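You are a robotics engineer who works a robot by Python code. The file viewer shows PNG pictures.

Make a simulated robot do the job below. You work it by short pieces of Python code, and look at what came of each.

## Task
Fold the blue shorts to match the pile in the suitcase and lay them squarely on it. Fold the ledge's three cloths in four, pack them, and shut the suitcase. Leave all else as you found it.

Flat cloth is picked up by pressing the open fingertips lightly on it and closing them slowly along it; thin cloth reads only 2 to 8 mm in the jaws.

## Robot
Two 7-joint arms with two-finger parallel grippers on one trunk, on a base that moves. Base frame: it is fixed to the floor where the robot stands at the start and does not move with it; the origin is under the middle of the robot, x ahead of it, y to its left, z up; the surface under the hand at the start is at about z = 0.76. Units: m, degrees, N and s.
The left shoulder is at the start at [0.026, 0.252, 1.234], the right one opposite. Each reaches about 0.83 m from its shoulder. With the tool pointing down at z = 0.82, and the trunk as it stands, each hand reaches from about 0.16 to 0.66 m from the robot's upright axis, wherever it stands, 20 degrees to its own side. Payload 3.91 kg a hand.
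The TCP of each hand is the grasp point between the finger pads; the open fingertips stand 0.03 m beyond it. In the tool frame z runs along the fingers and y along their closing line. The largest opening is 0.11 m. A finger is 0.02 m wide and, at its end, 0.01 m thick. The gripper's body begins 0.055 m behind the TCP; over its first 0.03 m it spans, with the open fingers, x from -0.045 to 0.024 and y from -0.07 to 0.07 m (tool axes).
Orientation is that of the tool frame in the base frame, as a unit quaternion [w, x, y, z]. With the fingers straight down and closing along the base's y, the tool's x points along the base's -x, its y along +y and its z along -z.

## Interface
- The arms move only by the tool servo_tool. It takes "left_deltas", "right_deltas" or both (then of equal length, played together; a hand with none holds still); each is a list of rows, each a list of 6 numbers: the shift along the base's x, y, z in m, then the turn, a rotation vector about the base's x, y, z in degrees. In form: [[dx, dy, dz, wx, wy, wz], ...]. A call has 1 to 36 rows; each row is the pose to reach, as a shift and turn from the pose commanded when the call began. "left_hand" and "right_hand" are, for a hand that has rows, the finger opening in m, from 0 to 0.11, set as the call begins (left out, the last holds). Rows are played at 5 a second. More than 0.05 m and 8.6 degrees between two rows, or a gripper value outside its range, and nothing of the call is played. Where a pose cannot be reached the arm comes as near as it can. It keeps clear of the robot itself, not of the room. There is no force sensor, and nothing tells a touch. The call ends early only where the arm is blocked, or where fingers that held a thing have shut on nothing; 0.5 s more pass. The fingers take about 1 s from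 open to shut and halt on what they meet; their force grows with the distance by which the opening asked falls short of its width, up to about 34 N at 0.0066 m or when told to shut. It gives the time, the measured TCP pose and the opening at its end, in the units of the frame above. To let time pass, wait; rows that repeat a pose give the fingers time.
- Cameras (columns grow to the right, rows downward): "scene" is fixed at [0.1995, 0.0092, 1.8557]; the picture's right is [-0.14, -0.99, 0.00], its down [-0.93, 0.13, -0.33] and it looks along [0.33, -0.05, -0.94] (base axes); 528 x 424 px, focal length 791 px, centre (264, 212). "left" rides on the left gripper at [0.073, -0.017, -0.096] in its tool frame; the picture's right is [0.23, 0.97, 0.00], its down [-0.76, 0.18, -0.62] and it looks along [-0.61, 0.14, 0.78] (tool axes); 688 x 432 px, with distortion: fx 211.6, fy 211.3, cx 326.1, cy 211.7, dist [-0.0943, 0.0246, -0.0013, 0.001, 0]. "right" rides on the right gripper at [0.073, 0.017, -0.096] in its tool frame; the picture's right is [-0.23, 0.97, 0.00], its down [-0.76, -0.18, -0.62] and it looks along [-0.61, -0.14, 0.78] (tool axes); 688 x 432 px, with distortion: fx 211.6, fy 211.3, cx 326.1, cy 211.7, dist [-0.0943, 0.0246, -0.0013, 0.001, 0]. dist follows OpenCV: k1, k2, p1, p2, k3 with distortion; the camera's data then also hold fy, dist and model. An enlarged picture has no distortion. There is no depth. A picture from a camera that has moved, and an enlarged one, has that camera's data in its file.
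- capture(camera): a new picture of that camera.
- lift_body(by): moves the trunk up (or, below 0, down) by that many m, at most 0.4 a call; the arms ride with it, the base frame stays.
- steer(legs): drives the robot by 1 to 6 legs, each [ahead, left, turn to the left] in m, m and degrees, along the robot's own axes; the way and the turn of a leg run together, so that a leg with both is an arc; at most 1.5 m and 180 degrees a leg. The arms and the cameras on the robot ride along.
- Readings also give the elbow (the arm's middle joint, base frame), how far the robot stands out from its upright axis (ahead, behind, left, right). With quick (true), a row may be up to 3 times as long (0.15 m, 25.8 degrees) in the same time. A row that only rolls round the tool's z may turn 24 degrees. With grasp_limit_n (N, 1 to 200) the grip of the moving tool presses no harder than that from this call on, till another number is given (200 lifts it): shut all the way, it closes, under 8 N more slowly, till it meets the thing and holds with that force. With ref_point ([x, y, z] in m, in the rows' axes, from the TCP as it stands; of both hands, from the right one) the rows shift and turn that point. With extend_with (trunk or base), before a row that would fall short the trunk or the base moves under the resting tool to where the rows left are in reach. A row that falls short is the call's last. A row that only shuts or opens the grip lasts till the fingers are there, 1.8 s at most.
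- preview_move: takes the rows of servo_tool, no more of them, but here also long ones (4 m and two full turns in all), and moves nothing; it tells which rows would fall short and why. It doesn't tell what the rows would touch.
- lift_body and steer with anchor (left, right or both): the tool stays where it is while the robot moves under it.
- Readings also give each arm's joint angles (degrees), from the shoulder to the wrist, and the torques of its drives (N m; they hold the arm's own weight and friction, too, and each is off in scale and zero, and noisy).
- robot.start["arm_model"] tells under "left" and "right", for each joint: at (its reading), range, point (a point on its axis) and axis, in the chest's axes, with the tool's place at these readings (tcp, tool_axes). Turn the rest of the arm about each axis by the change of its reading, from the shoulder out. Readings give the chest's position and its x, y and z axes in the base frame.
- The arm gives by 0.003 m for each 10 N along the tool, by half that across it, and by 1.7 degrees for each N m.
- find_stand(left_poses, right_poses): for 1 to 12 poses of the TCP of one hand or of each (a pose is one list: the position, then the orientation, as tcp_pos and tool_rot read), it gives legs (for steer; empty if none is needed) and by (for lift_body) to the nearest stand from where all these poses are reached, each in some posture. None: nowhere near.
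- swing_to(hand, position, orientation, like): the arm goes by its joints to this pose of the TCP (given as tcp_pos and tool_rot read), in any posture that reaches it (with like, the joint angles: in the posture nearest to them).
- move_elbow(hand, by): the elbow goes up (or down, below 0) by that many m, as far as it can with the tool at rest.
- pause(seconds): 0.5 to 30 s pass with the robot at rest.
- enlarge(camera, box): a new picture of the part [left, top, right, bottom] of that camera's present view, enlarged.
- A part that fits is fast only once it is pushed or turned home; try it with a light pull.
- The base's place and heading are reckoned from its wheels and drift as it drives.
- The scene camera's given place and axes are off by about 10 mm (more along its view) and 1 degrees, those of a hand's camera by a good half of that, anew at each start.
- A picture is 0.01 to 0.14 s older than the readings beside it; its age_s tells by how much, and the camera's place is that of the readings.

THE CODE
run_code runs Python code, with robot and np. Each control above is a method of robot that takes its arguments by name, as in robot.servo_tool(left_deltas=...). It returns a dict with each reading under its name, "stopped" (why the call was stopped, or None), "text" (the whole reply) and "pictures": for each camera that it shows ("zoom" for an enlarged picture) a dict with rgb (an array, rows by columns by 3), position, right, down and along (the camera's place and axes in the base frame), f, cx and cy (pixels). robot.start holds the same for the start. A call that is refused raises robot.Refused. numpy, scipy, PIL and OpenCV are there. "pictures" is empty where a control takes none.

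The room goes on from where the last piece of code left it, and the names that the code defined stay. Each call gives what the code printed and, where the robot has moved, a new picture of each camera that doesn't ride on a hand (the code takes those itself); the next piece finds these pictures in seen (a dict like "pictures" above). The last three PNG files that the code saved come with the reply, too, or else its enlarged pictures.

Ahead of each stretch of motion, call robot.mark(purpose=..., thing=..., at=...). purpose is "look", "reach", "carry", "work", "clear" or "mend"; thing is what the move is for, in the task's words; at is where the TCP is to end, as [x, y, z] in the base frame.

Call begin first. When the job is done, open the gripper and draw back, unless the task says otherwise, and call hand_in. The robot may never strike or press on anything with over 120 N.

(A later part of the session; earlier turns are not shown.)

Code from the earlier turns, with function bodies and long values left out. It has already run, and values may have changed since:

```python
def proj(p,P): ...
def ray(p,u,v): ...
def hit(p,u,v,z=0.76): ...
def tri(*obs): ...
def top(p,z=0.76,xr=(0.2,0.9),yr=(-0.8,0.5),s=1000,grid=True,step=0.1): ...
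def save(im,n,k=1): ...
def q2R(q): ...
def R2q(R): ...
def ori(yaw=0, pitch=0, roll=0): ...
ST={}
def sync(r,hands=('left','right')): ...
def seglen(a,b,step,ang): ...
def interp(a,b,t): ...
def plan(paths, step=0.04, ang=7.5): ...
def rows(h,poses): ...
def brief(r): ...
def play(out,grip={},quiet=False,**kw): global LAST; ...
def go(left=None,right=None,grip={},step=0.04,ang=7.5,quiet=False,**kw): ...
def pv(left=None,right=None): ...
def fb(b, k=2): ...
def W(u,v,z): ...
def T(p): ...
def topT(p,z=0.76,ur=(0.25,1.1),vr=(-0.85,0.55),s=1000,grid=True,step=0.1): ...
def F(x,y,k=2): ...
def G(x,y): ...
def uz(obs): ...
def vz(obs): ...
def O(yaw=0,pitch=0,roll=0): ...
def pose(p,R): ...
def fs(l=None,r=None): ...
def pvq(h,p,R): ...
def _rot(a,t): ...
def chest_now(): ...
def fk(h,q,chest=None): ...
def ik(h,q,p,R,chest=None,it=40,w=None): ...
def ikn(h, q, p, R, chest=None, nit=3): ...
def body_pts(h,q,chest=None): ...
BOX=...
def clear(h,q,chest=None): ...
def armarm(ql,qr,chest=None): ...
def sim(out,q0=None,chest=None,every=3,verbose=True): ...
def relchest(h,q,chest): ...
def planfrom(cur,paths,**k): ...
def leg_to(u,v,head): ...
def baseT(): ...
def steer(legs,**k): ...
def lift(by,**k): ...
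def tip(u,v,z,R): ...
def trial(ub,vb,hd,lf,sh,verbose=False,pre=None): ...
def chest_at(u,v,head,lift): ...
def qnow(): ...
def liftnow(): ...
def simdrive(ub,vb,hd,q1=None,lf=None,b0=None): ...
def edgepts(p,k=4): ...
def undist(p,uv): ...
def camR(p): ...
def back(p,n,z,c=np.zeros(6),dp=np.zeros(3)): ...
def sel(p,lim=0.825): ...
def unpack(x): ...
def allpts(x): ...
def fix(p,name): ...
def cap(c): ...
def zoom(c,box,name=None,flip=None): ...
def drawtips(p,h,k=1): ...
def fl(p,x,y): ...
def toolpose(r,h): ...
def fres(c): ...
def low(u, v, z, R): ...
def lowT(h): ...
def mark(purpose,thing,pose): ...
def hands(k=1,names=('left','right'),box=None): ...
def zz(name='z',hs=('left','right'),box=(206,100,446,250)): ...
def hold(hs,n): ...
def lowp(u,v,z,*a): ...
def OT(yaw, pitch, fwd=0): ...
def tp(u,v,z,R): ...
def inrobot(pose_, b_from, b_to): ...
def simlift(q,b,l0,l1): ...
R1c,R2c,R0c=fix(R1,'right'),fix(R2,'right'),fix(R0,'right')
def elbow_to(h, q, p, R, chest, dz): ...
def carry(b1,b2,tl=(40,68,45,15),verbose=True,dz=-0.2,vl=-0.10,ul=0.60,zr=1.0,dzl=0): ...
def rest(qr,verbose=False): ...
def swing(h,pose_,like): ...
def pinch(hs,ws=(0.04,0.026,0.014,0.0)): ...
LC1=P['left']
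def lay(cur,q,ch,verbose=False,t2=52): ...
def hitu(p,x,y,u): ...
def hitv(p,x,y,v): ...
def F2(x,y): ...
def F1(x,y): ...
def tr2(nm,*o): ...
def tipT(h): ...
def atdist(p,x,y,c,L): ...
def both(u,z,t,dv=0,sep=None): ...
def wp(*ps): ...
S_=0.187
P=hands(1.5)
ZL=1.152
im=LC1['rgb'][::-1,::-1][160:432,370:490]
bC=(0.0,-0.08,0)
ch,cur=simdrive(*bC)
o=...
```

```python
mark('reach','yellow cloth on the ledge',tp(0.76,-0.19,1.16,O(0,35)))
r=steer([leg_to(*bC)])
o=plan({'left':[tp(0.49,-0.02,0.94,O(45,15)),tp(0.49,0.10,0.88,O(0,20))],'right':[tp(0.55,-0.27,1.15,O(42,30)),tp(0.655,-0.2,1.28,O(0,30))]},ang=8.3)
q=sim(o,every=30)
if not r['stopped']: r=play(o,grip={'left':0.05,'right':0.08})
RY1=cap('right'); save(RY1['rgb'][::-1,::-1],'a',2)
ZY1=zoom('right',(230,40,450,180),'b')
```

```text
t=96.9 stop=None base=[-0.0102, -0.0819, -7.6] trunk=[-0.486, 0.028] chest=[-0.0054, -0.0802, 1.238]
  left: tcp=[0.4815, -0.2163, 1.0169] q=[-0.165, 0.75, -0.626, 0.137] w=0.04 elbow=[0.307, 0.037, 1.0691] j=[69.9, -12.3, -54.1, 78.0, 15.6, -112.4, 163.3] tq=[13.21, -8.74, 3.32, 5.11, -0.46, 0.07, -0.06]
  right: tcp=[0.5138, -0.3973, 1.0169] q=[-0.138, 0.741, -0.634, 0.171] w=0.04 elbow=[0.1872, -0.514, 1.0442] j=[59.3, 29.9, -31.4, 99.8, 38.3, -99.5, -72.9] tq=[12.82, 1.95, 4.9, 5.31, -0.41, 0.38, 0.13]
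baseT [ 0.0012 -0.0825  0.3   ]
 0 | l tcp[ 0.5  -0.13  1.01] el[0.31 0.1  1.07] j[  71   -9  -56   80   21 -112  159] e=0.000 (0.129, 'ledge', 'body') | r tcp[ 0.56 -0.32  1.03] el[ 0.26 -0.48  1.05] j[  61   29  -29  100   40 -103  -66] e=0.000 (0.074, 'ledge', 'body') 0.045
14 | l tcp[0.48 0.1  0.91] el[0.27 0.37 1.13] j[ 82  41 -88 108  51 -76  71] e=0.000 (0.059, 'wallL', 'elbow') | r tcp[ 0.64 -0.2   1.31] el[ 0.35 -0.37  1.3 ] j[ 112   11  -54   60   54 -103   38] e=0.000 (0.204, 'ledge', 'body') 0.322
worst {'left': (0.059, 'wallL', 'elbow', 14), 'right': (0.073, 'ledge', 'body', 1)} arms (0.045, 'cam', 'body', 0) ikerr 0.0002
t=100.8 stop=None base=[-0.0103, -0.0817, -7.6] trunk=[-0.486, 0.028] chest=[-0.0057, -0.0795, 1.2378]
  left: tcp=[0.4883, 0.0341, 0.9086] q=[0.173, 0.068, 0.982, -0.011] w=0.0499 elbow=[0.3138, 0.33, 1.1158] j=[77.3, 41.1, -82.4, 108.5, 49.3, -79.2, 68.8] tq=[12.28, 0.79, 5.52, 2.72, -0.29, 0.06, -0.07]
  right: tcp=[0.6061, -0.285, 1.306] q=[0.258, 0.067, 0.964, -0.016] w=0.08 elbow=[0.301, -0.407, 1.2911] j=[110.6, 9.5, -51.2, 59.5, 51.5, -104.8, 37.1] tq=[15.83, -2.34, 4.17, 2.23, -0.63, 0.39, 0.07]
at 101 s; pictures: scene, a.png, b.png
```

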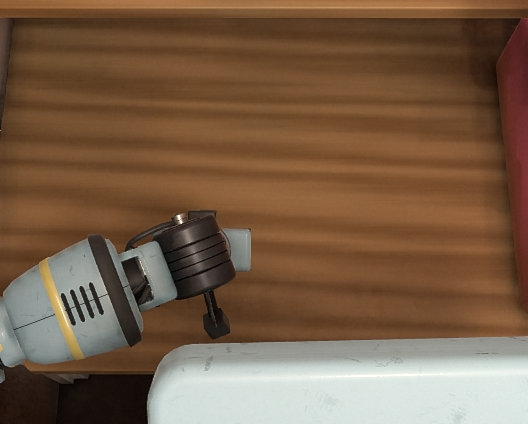

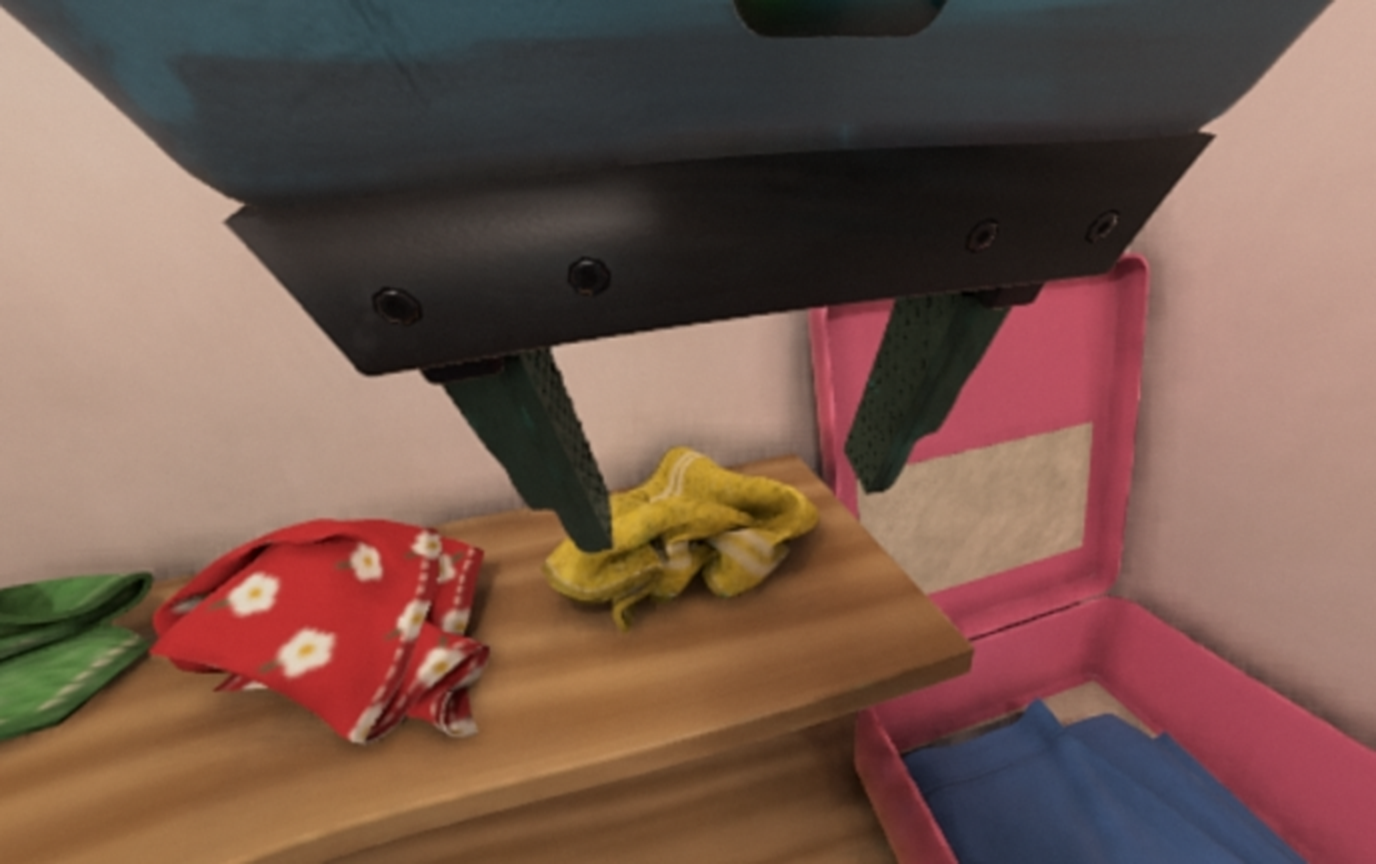

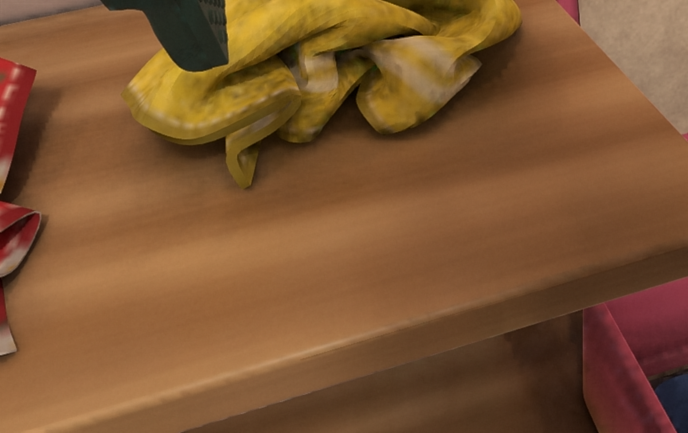

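```python
ZY1=zoom('right',fb([520,430,840,650])); save(ZY1['rgb'][::-1,::-1],'a',1.7)
ZR1=zoom('right',fb([130,500,510,760])); save(ZR1['rgb'][::-1,::-1],'b',1.7)
save(topT(RY1,1.165,ur=(0.65,0.93),vr=(-0.35,0.3),s=2000,step=0.05),'c')
```

```text
at 101 s; pictures: a.png, b.png, c.png
```

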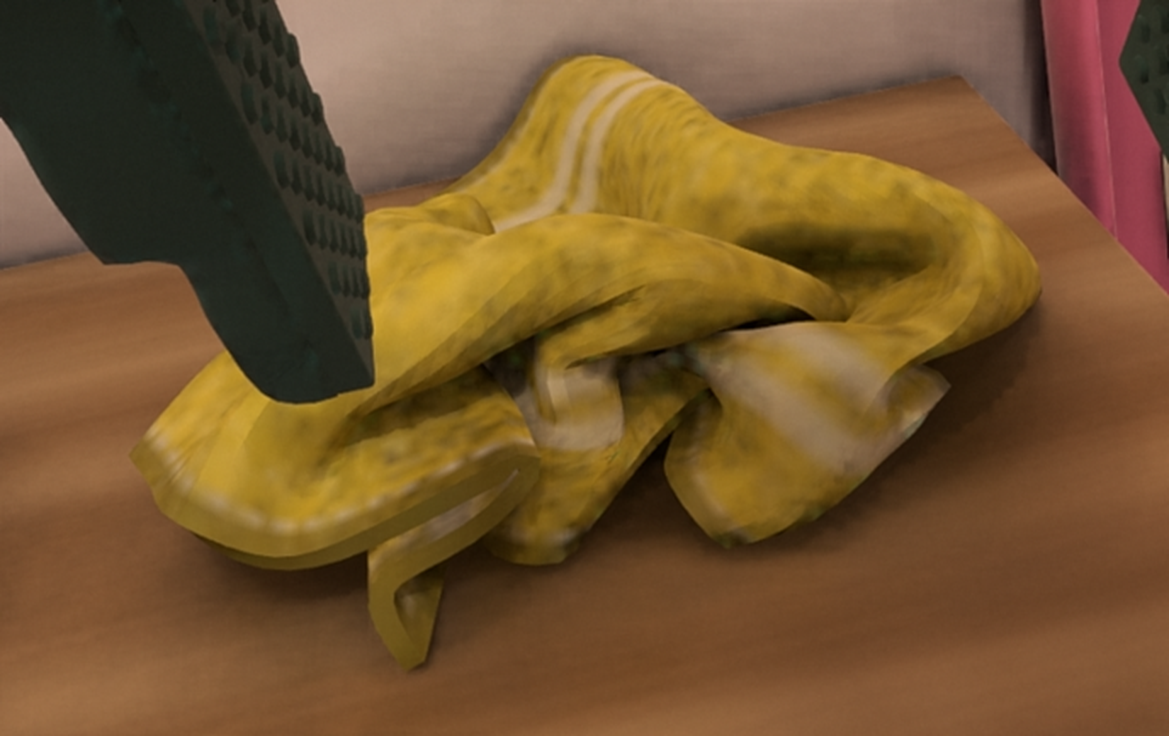

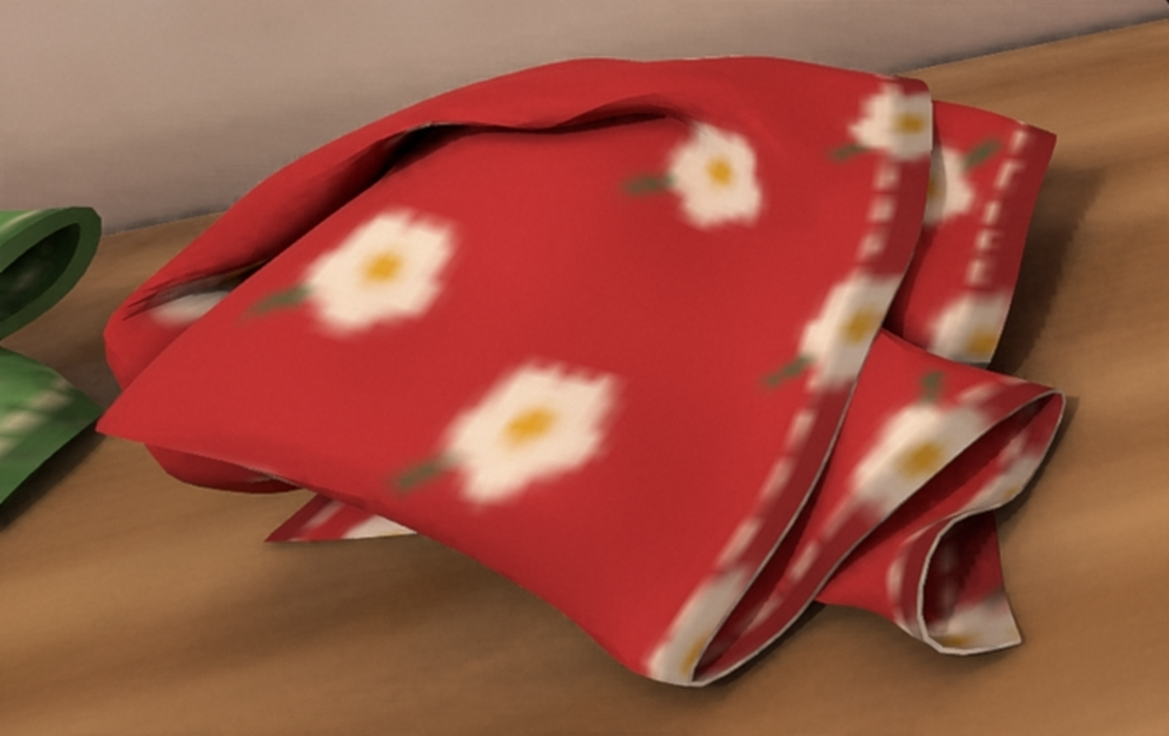

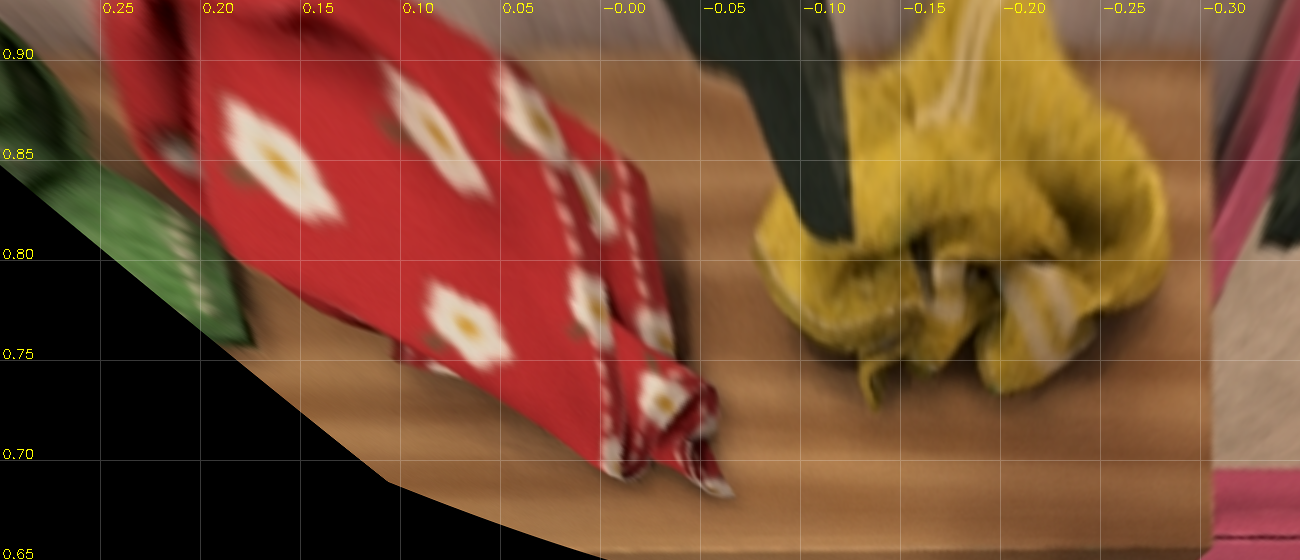

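```python
def Zp(p,x,y,k=1.7): H,W_=p['rgb'].shape[:2]; return (W_-1-((x+0.5)/k-0.5),H-1-((y+0.5)/k-0.5))
tr2('corner tip',(ZY1,*Zp(ZY1,412,667)),(R2c,*F(273,507)))
tr2('corner tip',(ZY1,*Zp(ZY1,412,667)),(LC1,*F((688-1-0)-(688-490)*0-0+0,0,1))) if 0 else None
def rotc(x,y): # pixel of the rotated LC1 crop -> raw
    r=x/4; cc=120-1-y/4; return (687-(370+cc),431-(160+r))
tr2('corner tip',(ZY1,*Zp(ZY1,412,667)),(LC1,*rotc(735,362)))
tr2('corner top',(ZY1,*Zp(ZY1,375,555)),(LC1,*rotc(722,300)))
tr2('S bend',(ZY1,*Zp(ZY1,535,460)),(LC1,*rotc(872,268)))
tr2('right lobe',(ZY1,*Zp(ZY1,730,545)),(LC1,*rotc(1005,382)))
print(T(hit(ZY1,*Zp(ZY1,412,667),1.152)),T(hit(RY1,*F(970,648),1.152)),T(hit(RY1,*F(795,458),1.152)))
tr2('ledge corner',(RY1,*F(970,648)),(R1c,*F(752,422)))
```

```text
corner tip [ 0.7332 -0.1351  1.1569] 0.0
corner tip [ 0.7312 -0.1362  1.1588] 0.0006
corner top [ 0.7489 -0.1295  1.1699] 0.0013
S bend [ 0.7514 -0.1628  1.1809] 0.0001
right lobe [ 0.7428 -0.1959  1.1578] 0.0001
[ 0.7381 -0.134   1.152 ] [ 0.6661 -0.3131  1.152 ] [ 0.9211 -0.3099  1.152 ]
ledge corner [ 0.6675 -0.316   1.15  ] 0.0013
at 101 s; pictures: none, as the robot has not moved
```

```python
Rg=O(15,36)
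g=low(0.739,-0.1335,1.154,Rg); pre=(g[0]-Rg.apply([0,0,0.03]),Rg)
BOX['ledge']=([0.667,-0.316,1.125],[0.93,0.49,1.151])
o=plan({'right':[pre]},step=0.035); sim(o,every=9)
r=play(o,grip={'right':0.032})
z=zoom('right',(250,120,400,215)); save(z['rgb'][::-1,::-1],'a',1.5)
```

```text
0 | r tcp[ 0.66 -0.19  1.28] el[ 0.36 -0.36  1.28] j[108   8 -52  58  51 -99  34] e=0.000 (0.178, 'ledge', 'body') 0.307
 3 | r tcp[ 0.71 -0.14  1.21] el[ 0.36 -0.32  1.25] j[103   2 -54  45  50 -80  20] e=0.000 (0.098, 'ledge', 'cam') 0.275
worst {'left': (9,), 'right': (0.098, 'ledge', 'cam', 3)} arms (0.275, 'wrist', 'cam', 3) ikerr 0.0001
t=102.6 stop=None base=[-0.0103, -0.0817, -7.6] trunk=[-0.486, 0.028] chest=[-0.0057, -0.0799, 1.2378]
  left: tcp=[0.4884, 0.0337, 0.9086] q=[0.173, 0.067, 0.983, -0.011] w=0.0499 elbow=[0.3149, 0.3291, 1.1158] j=[77.3, 41.0, -82.4, 108.5, 49.3, -79.2, 68.8] tq=[11.52, 2.05, 5.36, 2.88, -0.34, 0.08, -0.09]
  right: tcp=[0.6867, -0.2364, 1.2082] q=[0.309, -0.058, 0.949, 0.02] w=0.0322 elbow=[0.312, -0.364, 1.2468] j=[103.2, 1.9, -52.8, 44.7, 48.7, -80.6, 19.8] tq=[17.08, -3.07, 4.03, 3.51, -0.34, 0.44, 0.01]
at 103 s; pictures: scene, a.png
```

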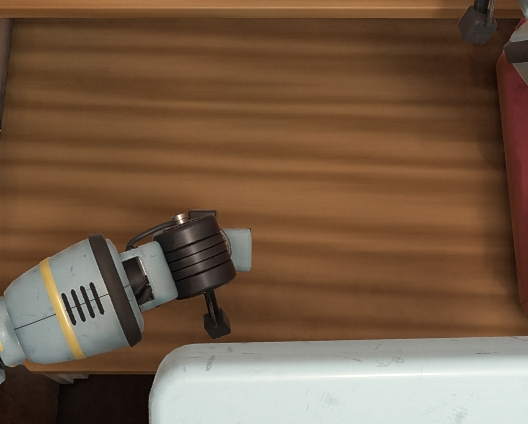

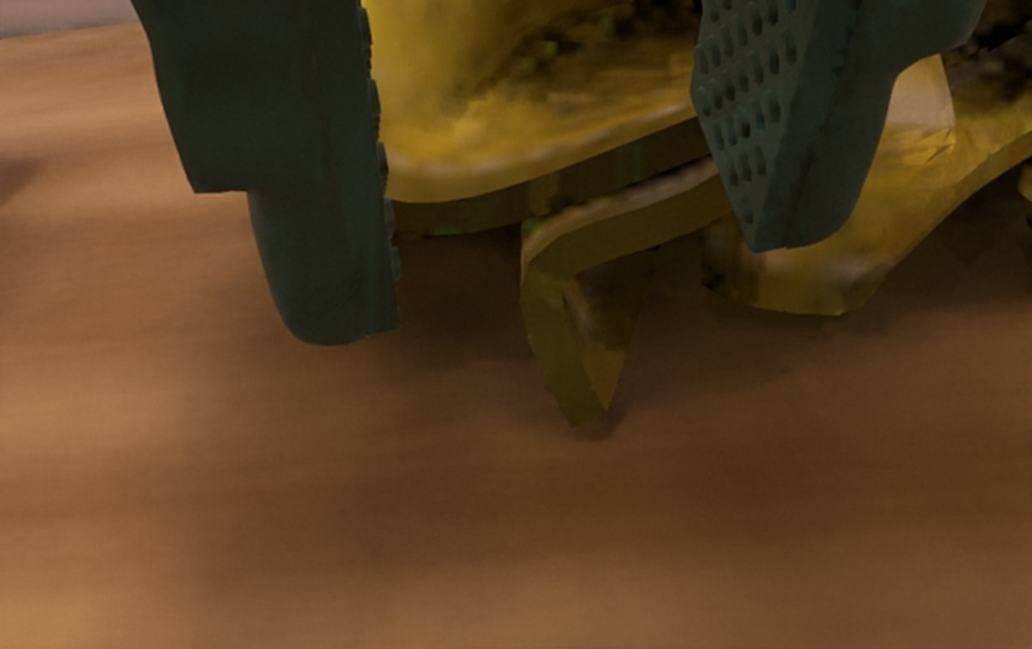

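```python
tr2('corner tip',(ZY1,*Zp(ZY1,412,667)),(z,*Zp(z,580,425,1.5)))
tr2('corner top',(ZY1,*Zp(ZY1,372,552)),(z,*Zp(z,524,225,1.5)))
g=low(0.739,-0.1335,1.153,Rg)
r=go(right=[g],step=0.012,quiet=True); print(lowT('right'))
z1=zoom('right',(250,120,400,215))
r=pinch(('right',),(0.0,))
z2=zoom('right',(250,120,400,215)); save(np.vstack([z1['rgb'][::-1,::-1],z2['rgb'][::-1,::-1]]),'z')
```

```text
corner tip [ 0.7347 -0.1343  1.1556] 0.0006
corner top [ 0.7451 -0.1305  1.1742] 0.0008
[ 0.737  -0.1337  1.1569]
108.8 [0.0053] None
[array([ 0.7379, -0.1356,  1.157 ])]
at 109 s; pictures: scene, z.png
```

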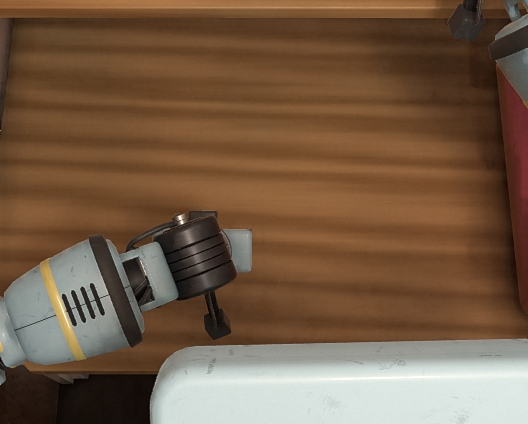

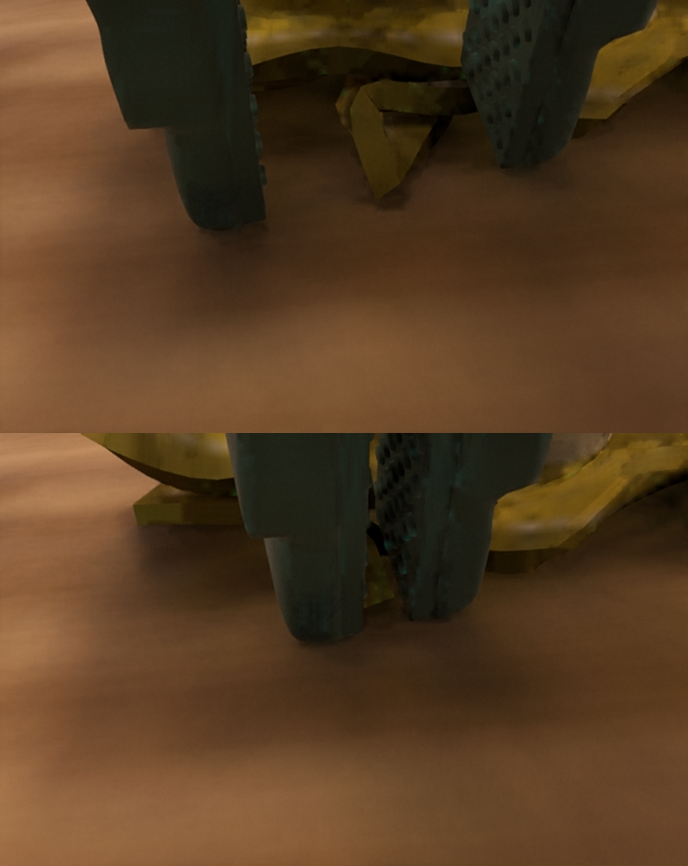

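```python
mark('carry','yellow cloth',tp(0.45,-0.14,1.2,O(10,45)))
o=plan({'right':[tp(0.72,-0.14,1.19,O(15,38)),tp(0.64,-0.16,1.25,O(12,42))]},step=0.02)
r=play(o)
p=cap('right'); save(p['rgb'][::-1,::-1],'a',1.5)
```

```text
t=111.3 stop=None base=[-0.0103, -0.0817, -7.6] trunk=[-0.486, 0.028] chest=[-0.0059, -0.0795, 1.2382]
  left: tcp=[0.4885, 0.0337, 0.9088] q=[0.173, 0.067, 0.983, -0.011] w=0.0499 elbow=[0.314, 0.3289, 1.1158] j=[77.3, 41.0, -82.4, 108.4, 49.3, -79.2, 68.8] tq=[12.53, 1.07, 5.67, 3.15, -0.33, 0.06, -0.09]
  right: tcp=[0.5914, -0.247, 1.2724] q=[0.36, -0.034, 0.932, 0.014] w=0.0028 elbow=[0.2959, -0.441, 1.2321] j=[100.4, 15.5, -51.0, 82.2, 48.5, -95.9, 38.2] tq=[14.94, -1.86, 5.18, 1.57, -0.7, 0.46, 0.04]
at 112 s; pictures: scene, a.png
```

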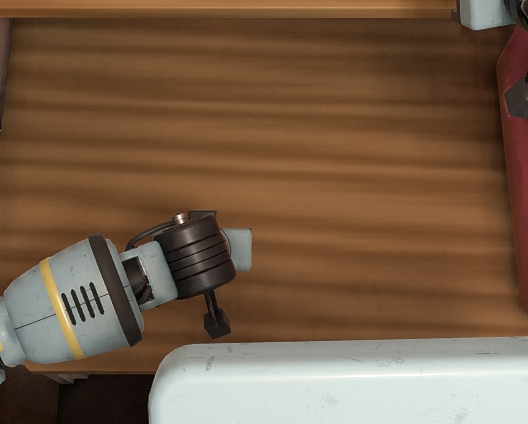

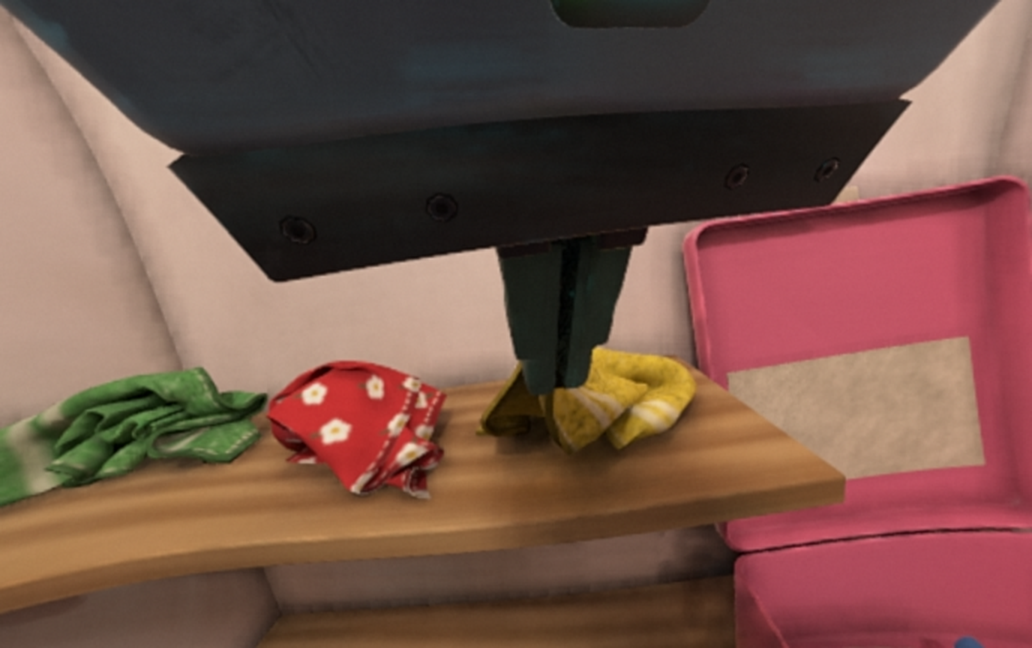

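```python
RG1=p
o=plan({'right':[tp(0.55,-0.16,1.28,O(12,46)),tp(0.46,-0.15,1.27,O(15,48))]},step=0.02); sim(o,every=30)
r=play(o)
P=hands(1.3)
```

```text
0 | r tcp[ 0.6  -0.16  1.28] el[ 0.35 -0.4   1.23] j[100  17 -50  87  49 -98  41] e=0.000 (0.189, 'ledge', 'body') 0.271
 9 | r tcp[ 0.44 -0.16  1.29] el[ 0.33 -0.47  1.28] j[ 110   29  -59  123   64 -103   69] e=0.000 (0.214, 'wallR', 'elbow') 0.255
worst {'left': (9,), 'right': (0.189, 'ledge', 'body', 0)} arms (0.255, 'motor', 'body', 9) ikerr 0.0001
t=114.0 stop=None base=[-0.0103, -0.0817, -7.6] trunk=[-0.486, 0.028] chest=[-0.0059, -0.0795, 1.2382]
  left: tcp=[0.4883, 0.0336, 0.9086] q=[0.173, 0.067, 0.983, -0.011] w=0.0499 elbow=[0.314, 0.3289, 1.1158] j=[77.3, 41.0, -82.4, 108.4, 49.3, -79.1, 68.8] tq=[12.47, 2.16, 5.64, 2.95, -0.31, 0.07, -0.07]
  right: tcp=[0.4127, -0.2136, 1.29] q=[0.404, -0.056, 0.913, 0.025] w=0.0028 elbow=[0.2557, -0.5123, 1.2909] j=[112.1, 29.7, -62.1, 122.6, 66.1, -101.0, 70.2] tq=[11.5, -3.54, 5.98, -2.55, -1.16, 0.21, 0.03]
at 114 s; pictures: scene, hands.png
```

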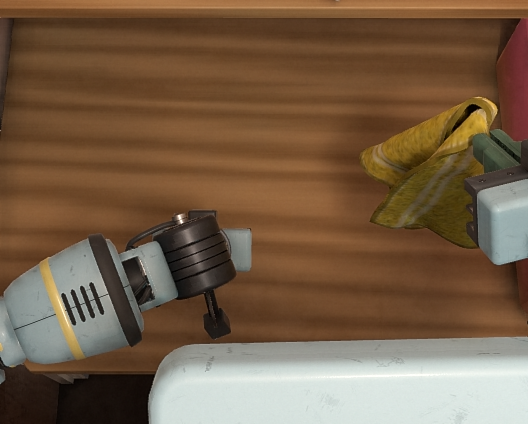

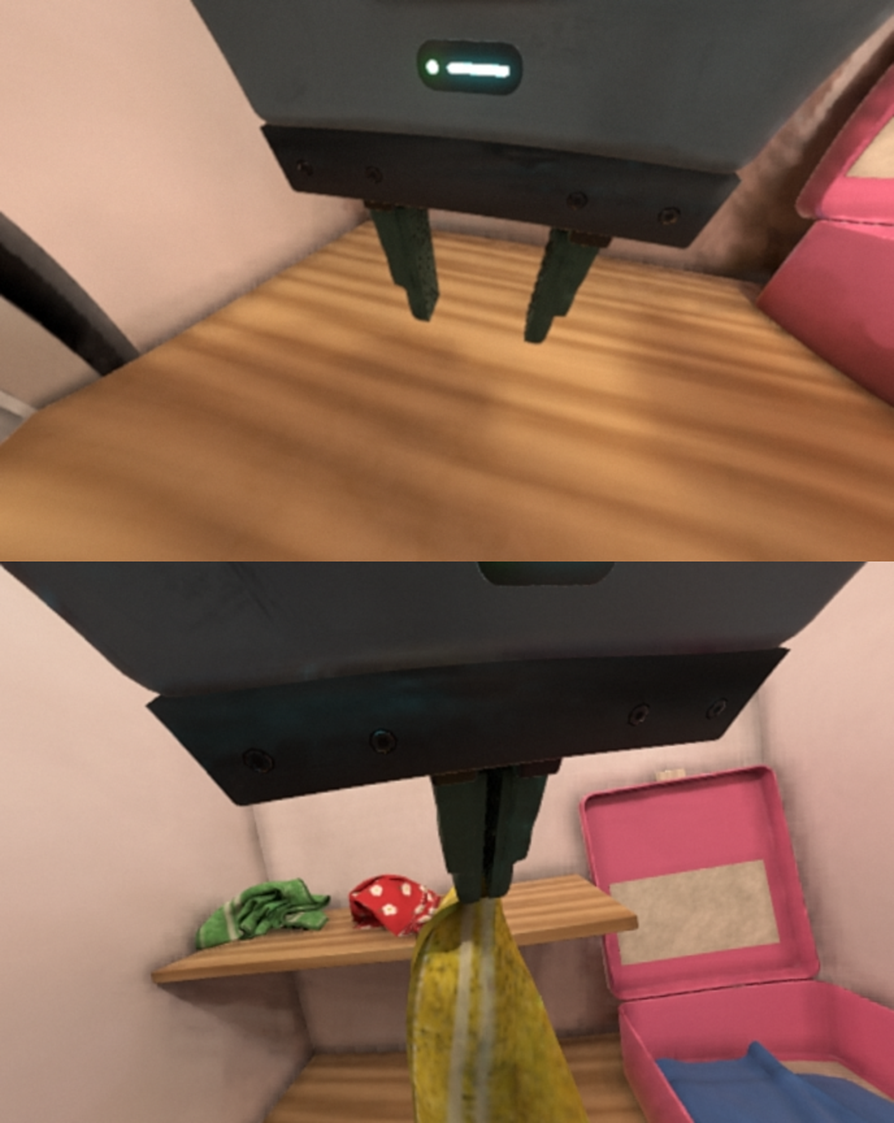

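```python
ZS=zoom('scene',[340,80,528,260]); save(ZS['rgb'],'a',2)
ZR=zoom('right',[200,0,430,200]); save(ZR['rgb'][::-1,::-1],'b',1.5)
print(ZS['rgb'].shape)
```

```text
(424, 528, 3)
at 119 s; pictures: a.png, b.png
```

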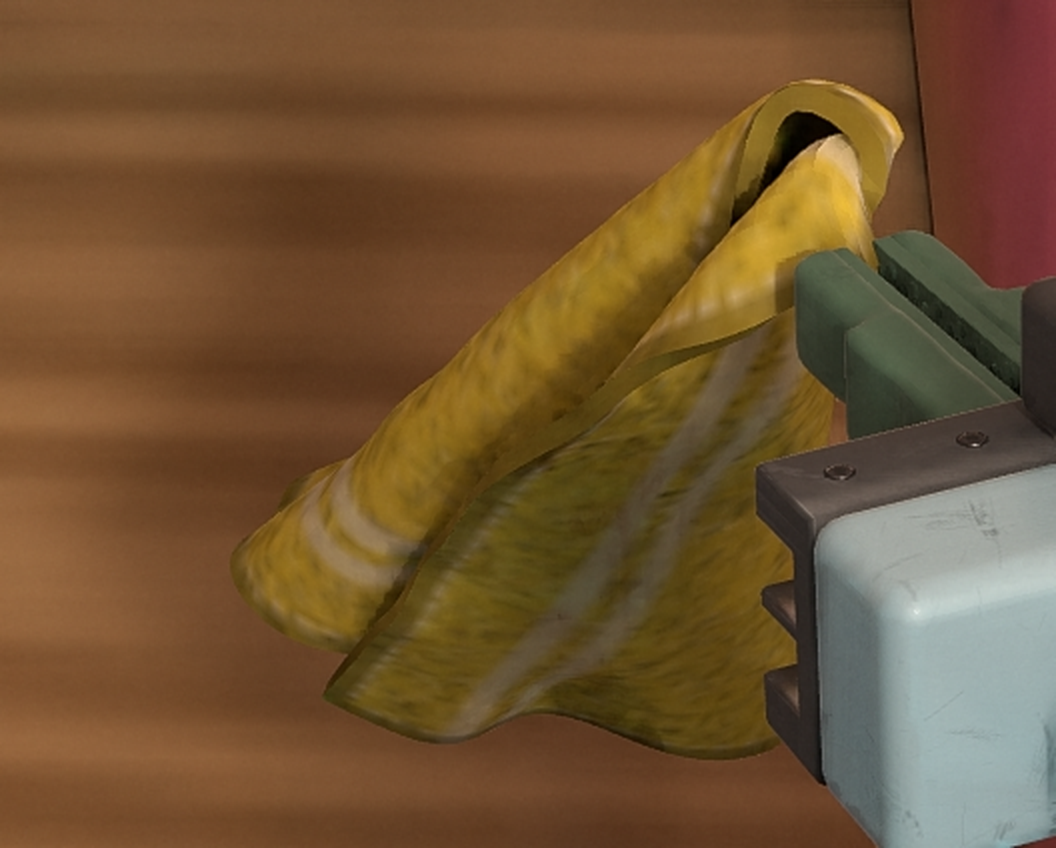

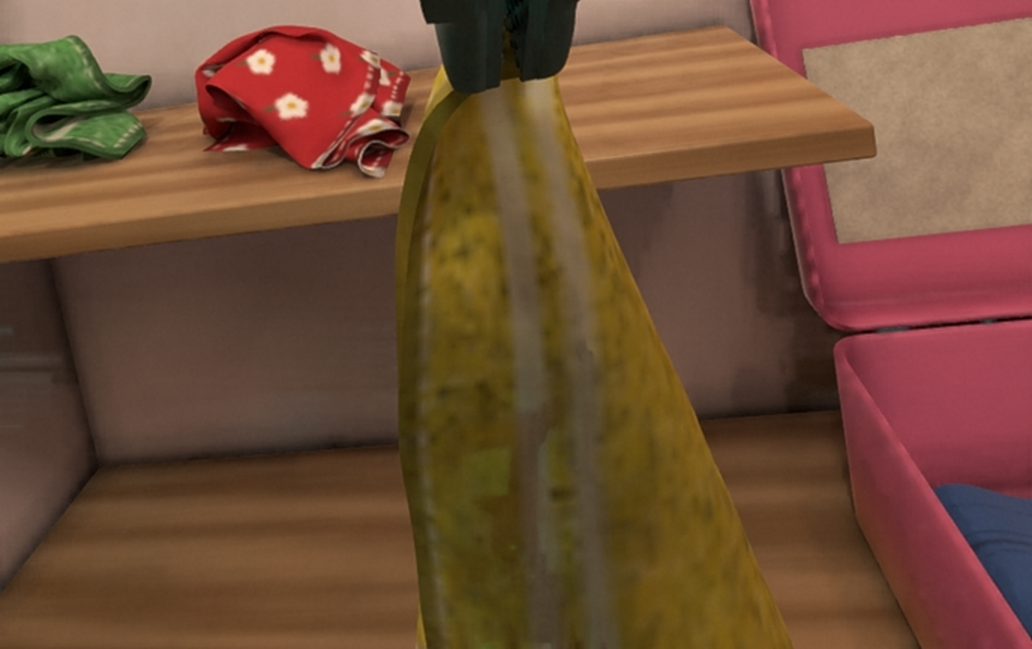

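```python
def Zs(x,y,k=2): return ((x+0.5)/k-0.5,(y+0.5)/k-0.5)
print('tip',tipT('right'),'scene says',hitu(ZS,*Zs(868,255),0.46))
def ray_at_z(p,x,y,z): return T(hit(p,x,y,z))
for z in (0.95,1.0,1.05): 
    c_=ray_at_z(ZS,*Zs(328,695),z); print(c_,np.linalg.norm(c_-tipT('right')))
BOX['ledge']=([0.667,-0.316,1.125],[0.93,0.42,1.151])
Rl=O(90,-55)
o=plan({'left':[tp(0.47,0.06,0.96,O(45,-20)),tp(0.45,-0.04,1.05,Rl)]},ang=8.3); q=sim(o,every=3)
```

```text
tip [ 0.4596 -0.1491  1.2698] scene says [ 0.46   -0.1449  1.2863]
[ 0.4881 -0.1017  0.95  ] 0.32456662081173354
[ 0.4723 -0.0942  1.    ] 0.2756610704209497
[ 0.4566 -0.0866  1.05  ] 0.22857186224864048
 0 | l tcp[0.48 0.1  0.92] el[0.27 0.36 1.12] j[ 78  39 -80 106  55 -82  72] e=0.000 (0.067, 'wallL', 'elbow') 0.244
 3 | l tcp[0.48 0.08 0.95] el[0.29 0.34 1.12] j[ 80  35 -74  98  72 -90  81] e=0.000 (0.077, 'wallL2', 'elbow') 0.233
 6 | l tcp[0.48 0.07 0.98] el[0.3  0.33 1.13] j[ 81  32 -68  89  85 -96  93] e=0.000 (0.078, 'wallL2', 'elbow') 0.25
 9 | l tcp[0.47 0.04 1.01] el[0.29 0.33 1.12] j[ 77  33 -61  90  95 -91 109] e=0.000 (0.08, 'wallL2', 'elbow') 0.227
12 | l tcp[0.46 0.01 1.04] el[0.27 0.35 1.1 ] j[ 71  36 -54  99  99 -77 128] e=0.000 (0.078, 'wallL', 'elbow') 0.202
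14 | l tcp[ 0.45 -0.02  1.07] el[0.25 0.36 1.08] j[ 67  38 -50 106  97 -65 142] e=0.000 (0.07, 'wallL', 'elbow') 0.188
worst {'left': (0.067, 'wallL', 'elbow', 0), 'right': (9,)} arms (0.188, 'cam', 'body', 14) ikerr 0.0
at 119 s; pictures: none, as the robot has not moved
```

```python
o=plan({'left':[tp(0.48,0.07,0.96,O(45,-20)),tp(0.47,0.0,1.04,Rl)]},ang=8.3)
mark('reach','yellow cloth',tp(0.47,-0.11,1.01,Rl))
r=play(o,grip={'left':0.06})
LY=cap('left'); save(LY['rgb'][::-1,::-1],'a',2)
ZS=zoom('scene',[300,80,528,280]); save(ZS['rgb'],'b',2)
```

```text
t=122.6 stop=None base=[-0.0103, -0.0817, -7.6] trunk=[-0.486, 0.028] chest=[-0.0058, -0.0797, 1.2383]
  left: tcp=[0.4689, -0.0395, 1.0569] q=[-0.349, -0.584, 0.667, -0.303] w=0.0601 elbow=[0.2932, 0.339, 1.088] j=[66.3, 41.4, -49.6, 101.6, 103.1, -66.7, 134.1] tq=[12.53, 2.85, 5.54, 3.38, 0.84, 0.46, -0.07]
  right: tcp=[0.4135, -0.214, 1.2896] q=[0.404, -0.057, 0.913, 0.025] w=0.0028 elbow=[0.2557, -0.5123, 1.2909] j=[112.1, 29.6, -62.2, 122.5, 66.0, -101.0, 70.1] tq=[11.4, -1.99, 6.05, -2.55, -1.24, 0.32, 0.02]
at 123 s; pictures: scene, a.png, b.png
```

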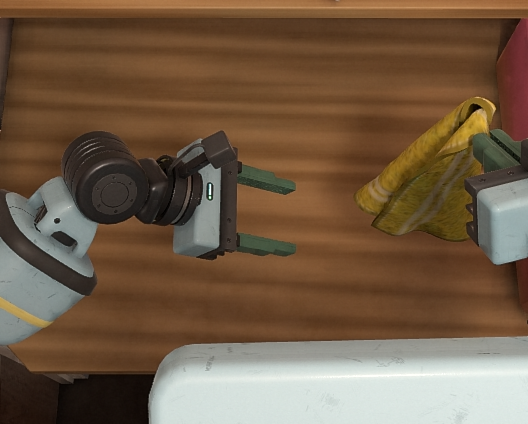

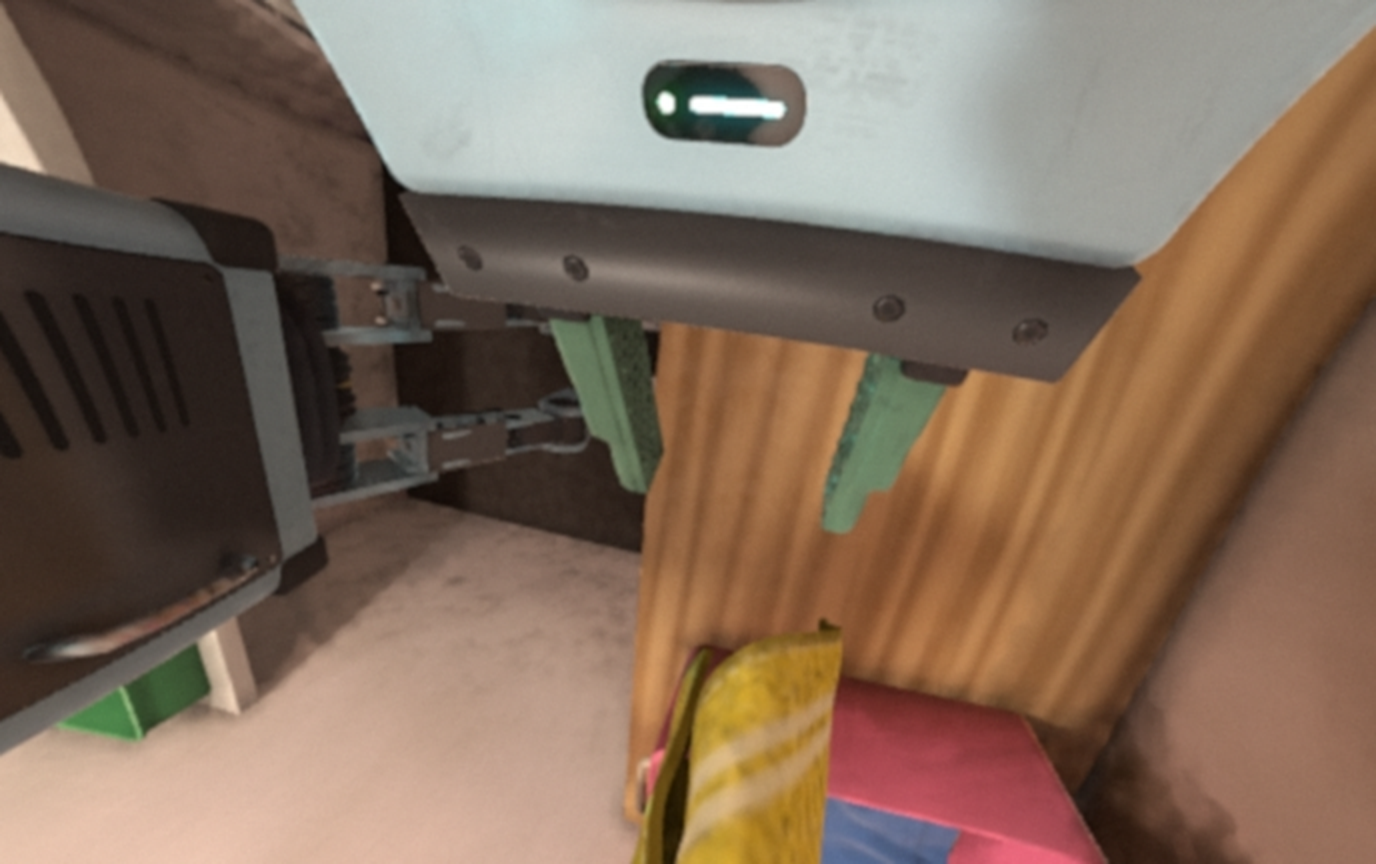

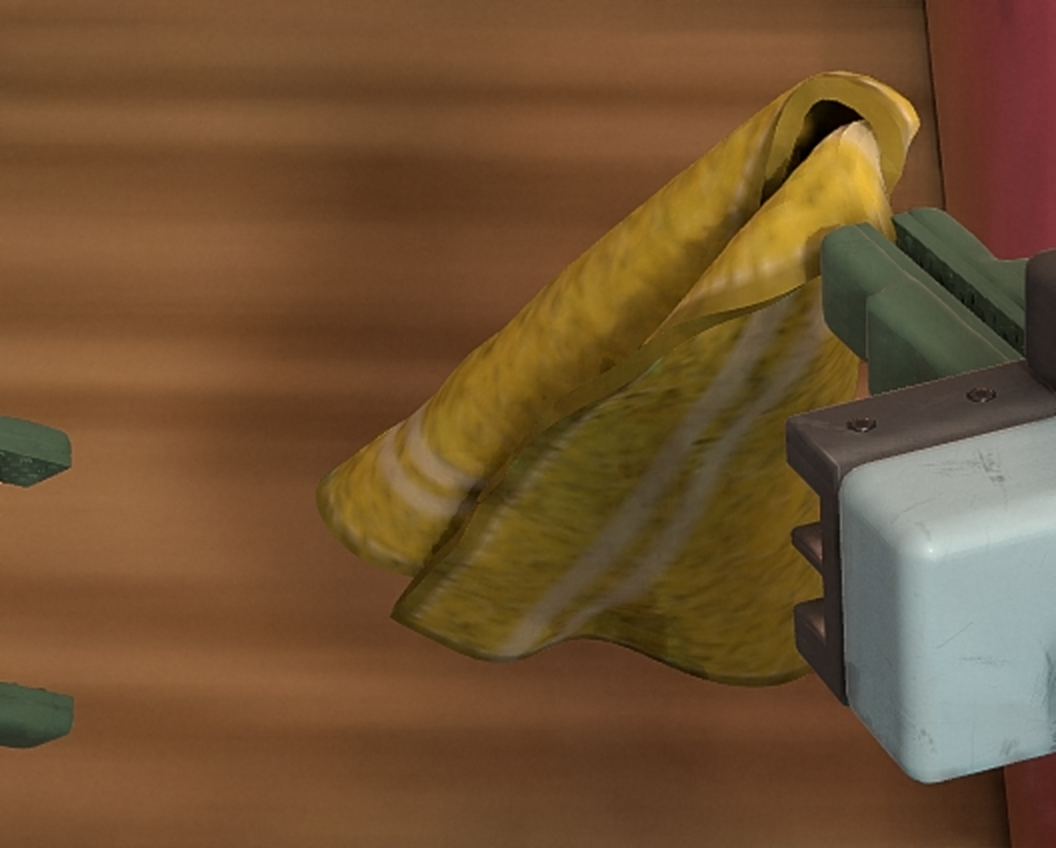

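```python
ims=[]
for i in range(3):
    s_=cap('scene'); ims.append(s_['rgb'][140:260,340:480])
save(np.hstack(ims),'c',2.5)
ZL_=zoom('left',fb([580,560,920,800])); save(ZL_['rgb'][::-1,::-1],'a',1.5)
ZS=zoom('scene',[330,150,450,250]); save(ZS['rgb'],'b',1.5)
```

```text
at 123 s; pictures: c.png, a.png, b.png
```

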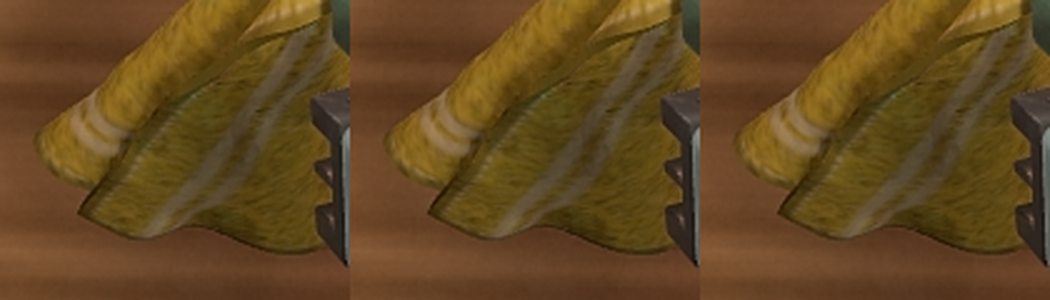

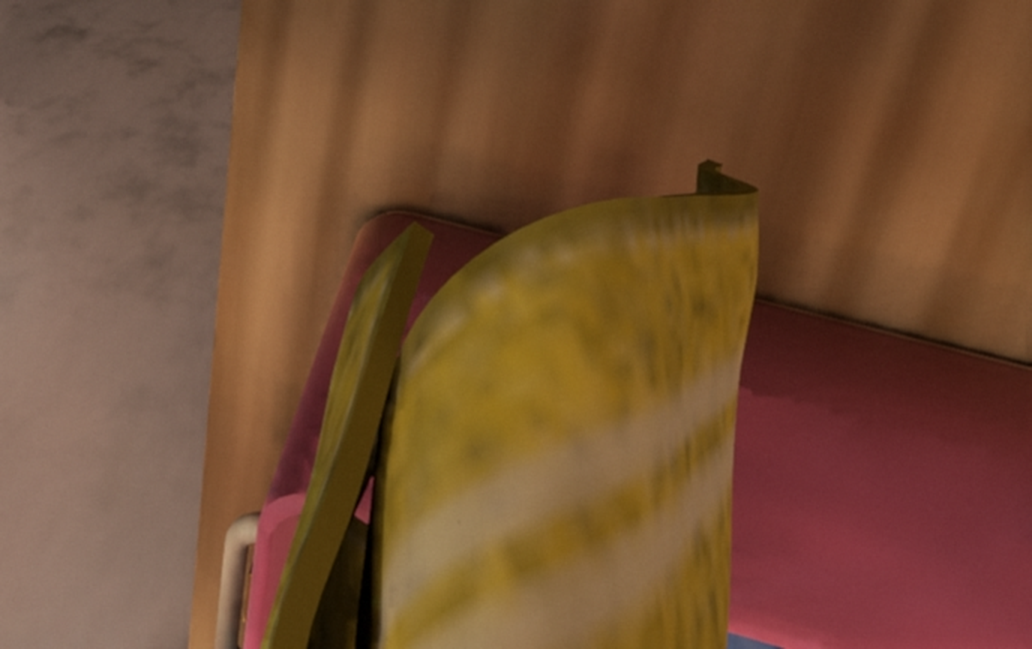

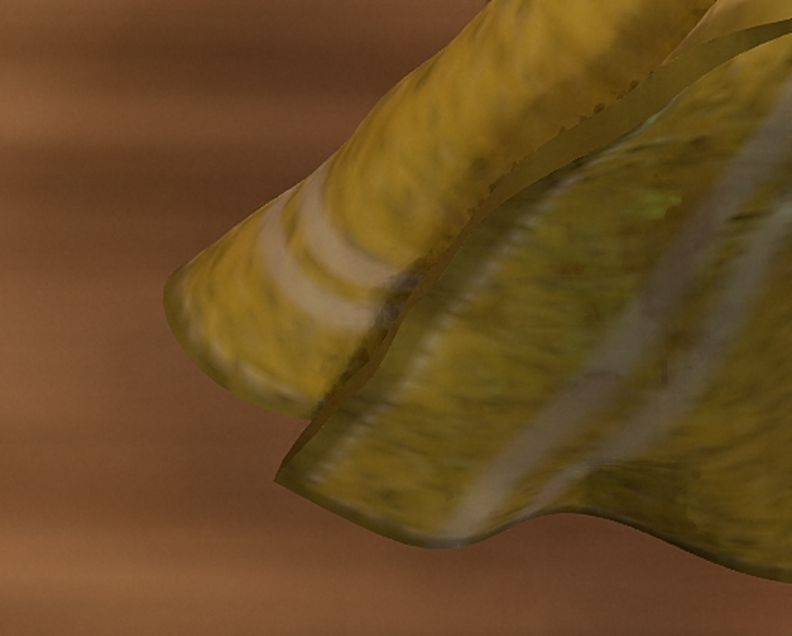

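```python
cY=tr2('corner',(ZL_,*Zp(ZL_,420,226,1.5)),(ZS,*Zs(276,481,1.5)))
print(np.linalg.norm(cY-tipT('right')))
for a in [(450,275),(520,225),(600,202),(680,195)]:
    for b in [(290,412),(215,375),(165,300)]:
        X,e=tri((ZL_,*Zp(ZL_,*a,1.5)),(ZS,*Zs(*b,1.5)))
        if e[0]<0.004: print(a,b,T(X),round(e[0],4))
print('edge up',hitv(ZL_,*Zp(ZL_,290,640,1.5),cY[1]-0.01))
# scene check on the left fingertips
S=cap('scene'); 
for s in(-1,1): print(proj(S,np.array(ST['left_tcp_pos'])+q2R(ST['left_tool_rot']).apply([0.01,s*0.03,0.03])))
```

```text
corner [ 0.468  -0.0886  1.0231] 0.0009
0.2538057763790202
(450, 275) (290, 412) [ 0.4765 -0.0896  1.0322] 0.0004
(450, 275) (215, 375) [ 0.4776 -0.0746  1.0474] 0.0008
(520, 225) (290, 412) [ 0.4856 -0.0937  1.0106] 0.0016
(520, 225) (215, 375) [ 0.4858 -0.0779  1.0284] 0.0009
(520, 225) (165, 300) [ 0.4893 -0.0657  1.0452] 0.0035
(600, 202) (165, 300) [ 0.4989 -0.0694  1.0287] 0.0002
edge up [ 0.4663 -0.0986  1.0868]
[296.689  189.9322]
[297.5924 242.6219]
at 123 s; pictures: none, as the robot has not moved
```

```python
Rl=O(90,-82)
o=plan({'left':[tp(0.457,-0.055,1.031,Rl),tp(0.457,-0.08,1.029,Rl)]},step=[0.03,0.012]); sim(o,every=30)
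r=play(o,grip={'left':0.04})
z=zoom('left',(250,100,400,215)); save(z['rgb'][::-1,::-1],'a',1.3)
ZS=zoom('scene',[320,160,440,260]); save(ZS['rgb'],'b',1.5)
```

```text
0 | l tcp[0.47 0.01 1.05] el[0.24 0.37 1.07] j[ 62  40 -48 101 106 -62 130] e=0.000 (0.058, 'wallL', 'elbow') 0.235
 6 | l tcp[ 0.46 -0.05  1.03] el[0.22 0.32 1.01] j[ 50  30 -43  97 115 -53 114] e=0.000 (0.106, 'wallL', 'elbow') 0.246
worst {'left': (0.058, 'wallL', 'elbow', 0), 'right': (9,)} arms (0.235, 'cam', 'body', 0) ikerr 0.0001
t=124.8 stop=None base=[-0.0103, -0.0817, -7.6] trunk=[-0.486, 0.028] chest=[-0.0059, -0.0797, 1.2383]
  left: tcp=[0.4448, -0.1129, 1.0334] q=[-0.493, -0.496, 0.57, -0.431] w=0.04 elbow=[0.2569, 0.2901, 1.0049] j=[49.7, 30.1, -42.7, 97.6, 113.8, -52.9, 114.7] tq=[11.5, 2.19, 4.05, 5.01, 0.9, 0.33, -0.04]
  right: tcp=[0.4133, -0.2139, 1.2898] q=[0.404, -0.057, 0.912, 0.025] w=0.0028 elbow=[0.2557, -0.5123, 1.2909] j=[112.1, 29.6, -62.2, 122.5, 66.0, -101.0, 70.1] tq=[11.22, -2.11, 5.59, -2.53, -1.32, 0.27, 0.1]
at 126 s; pictures: scene, a.png, b.png
```

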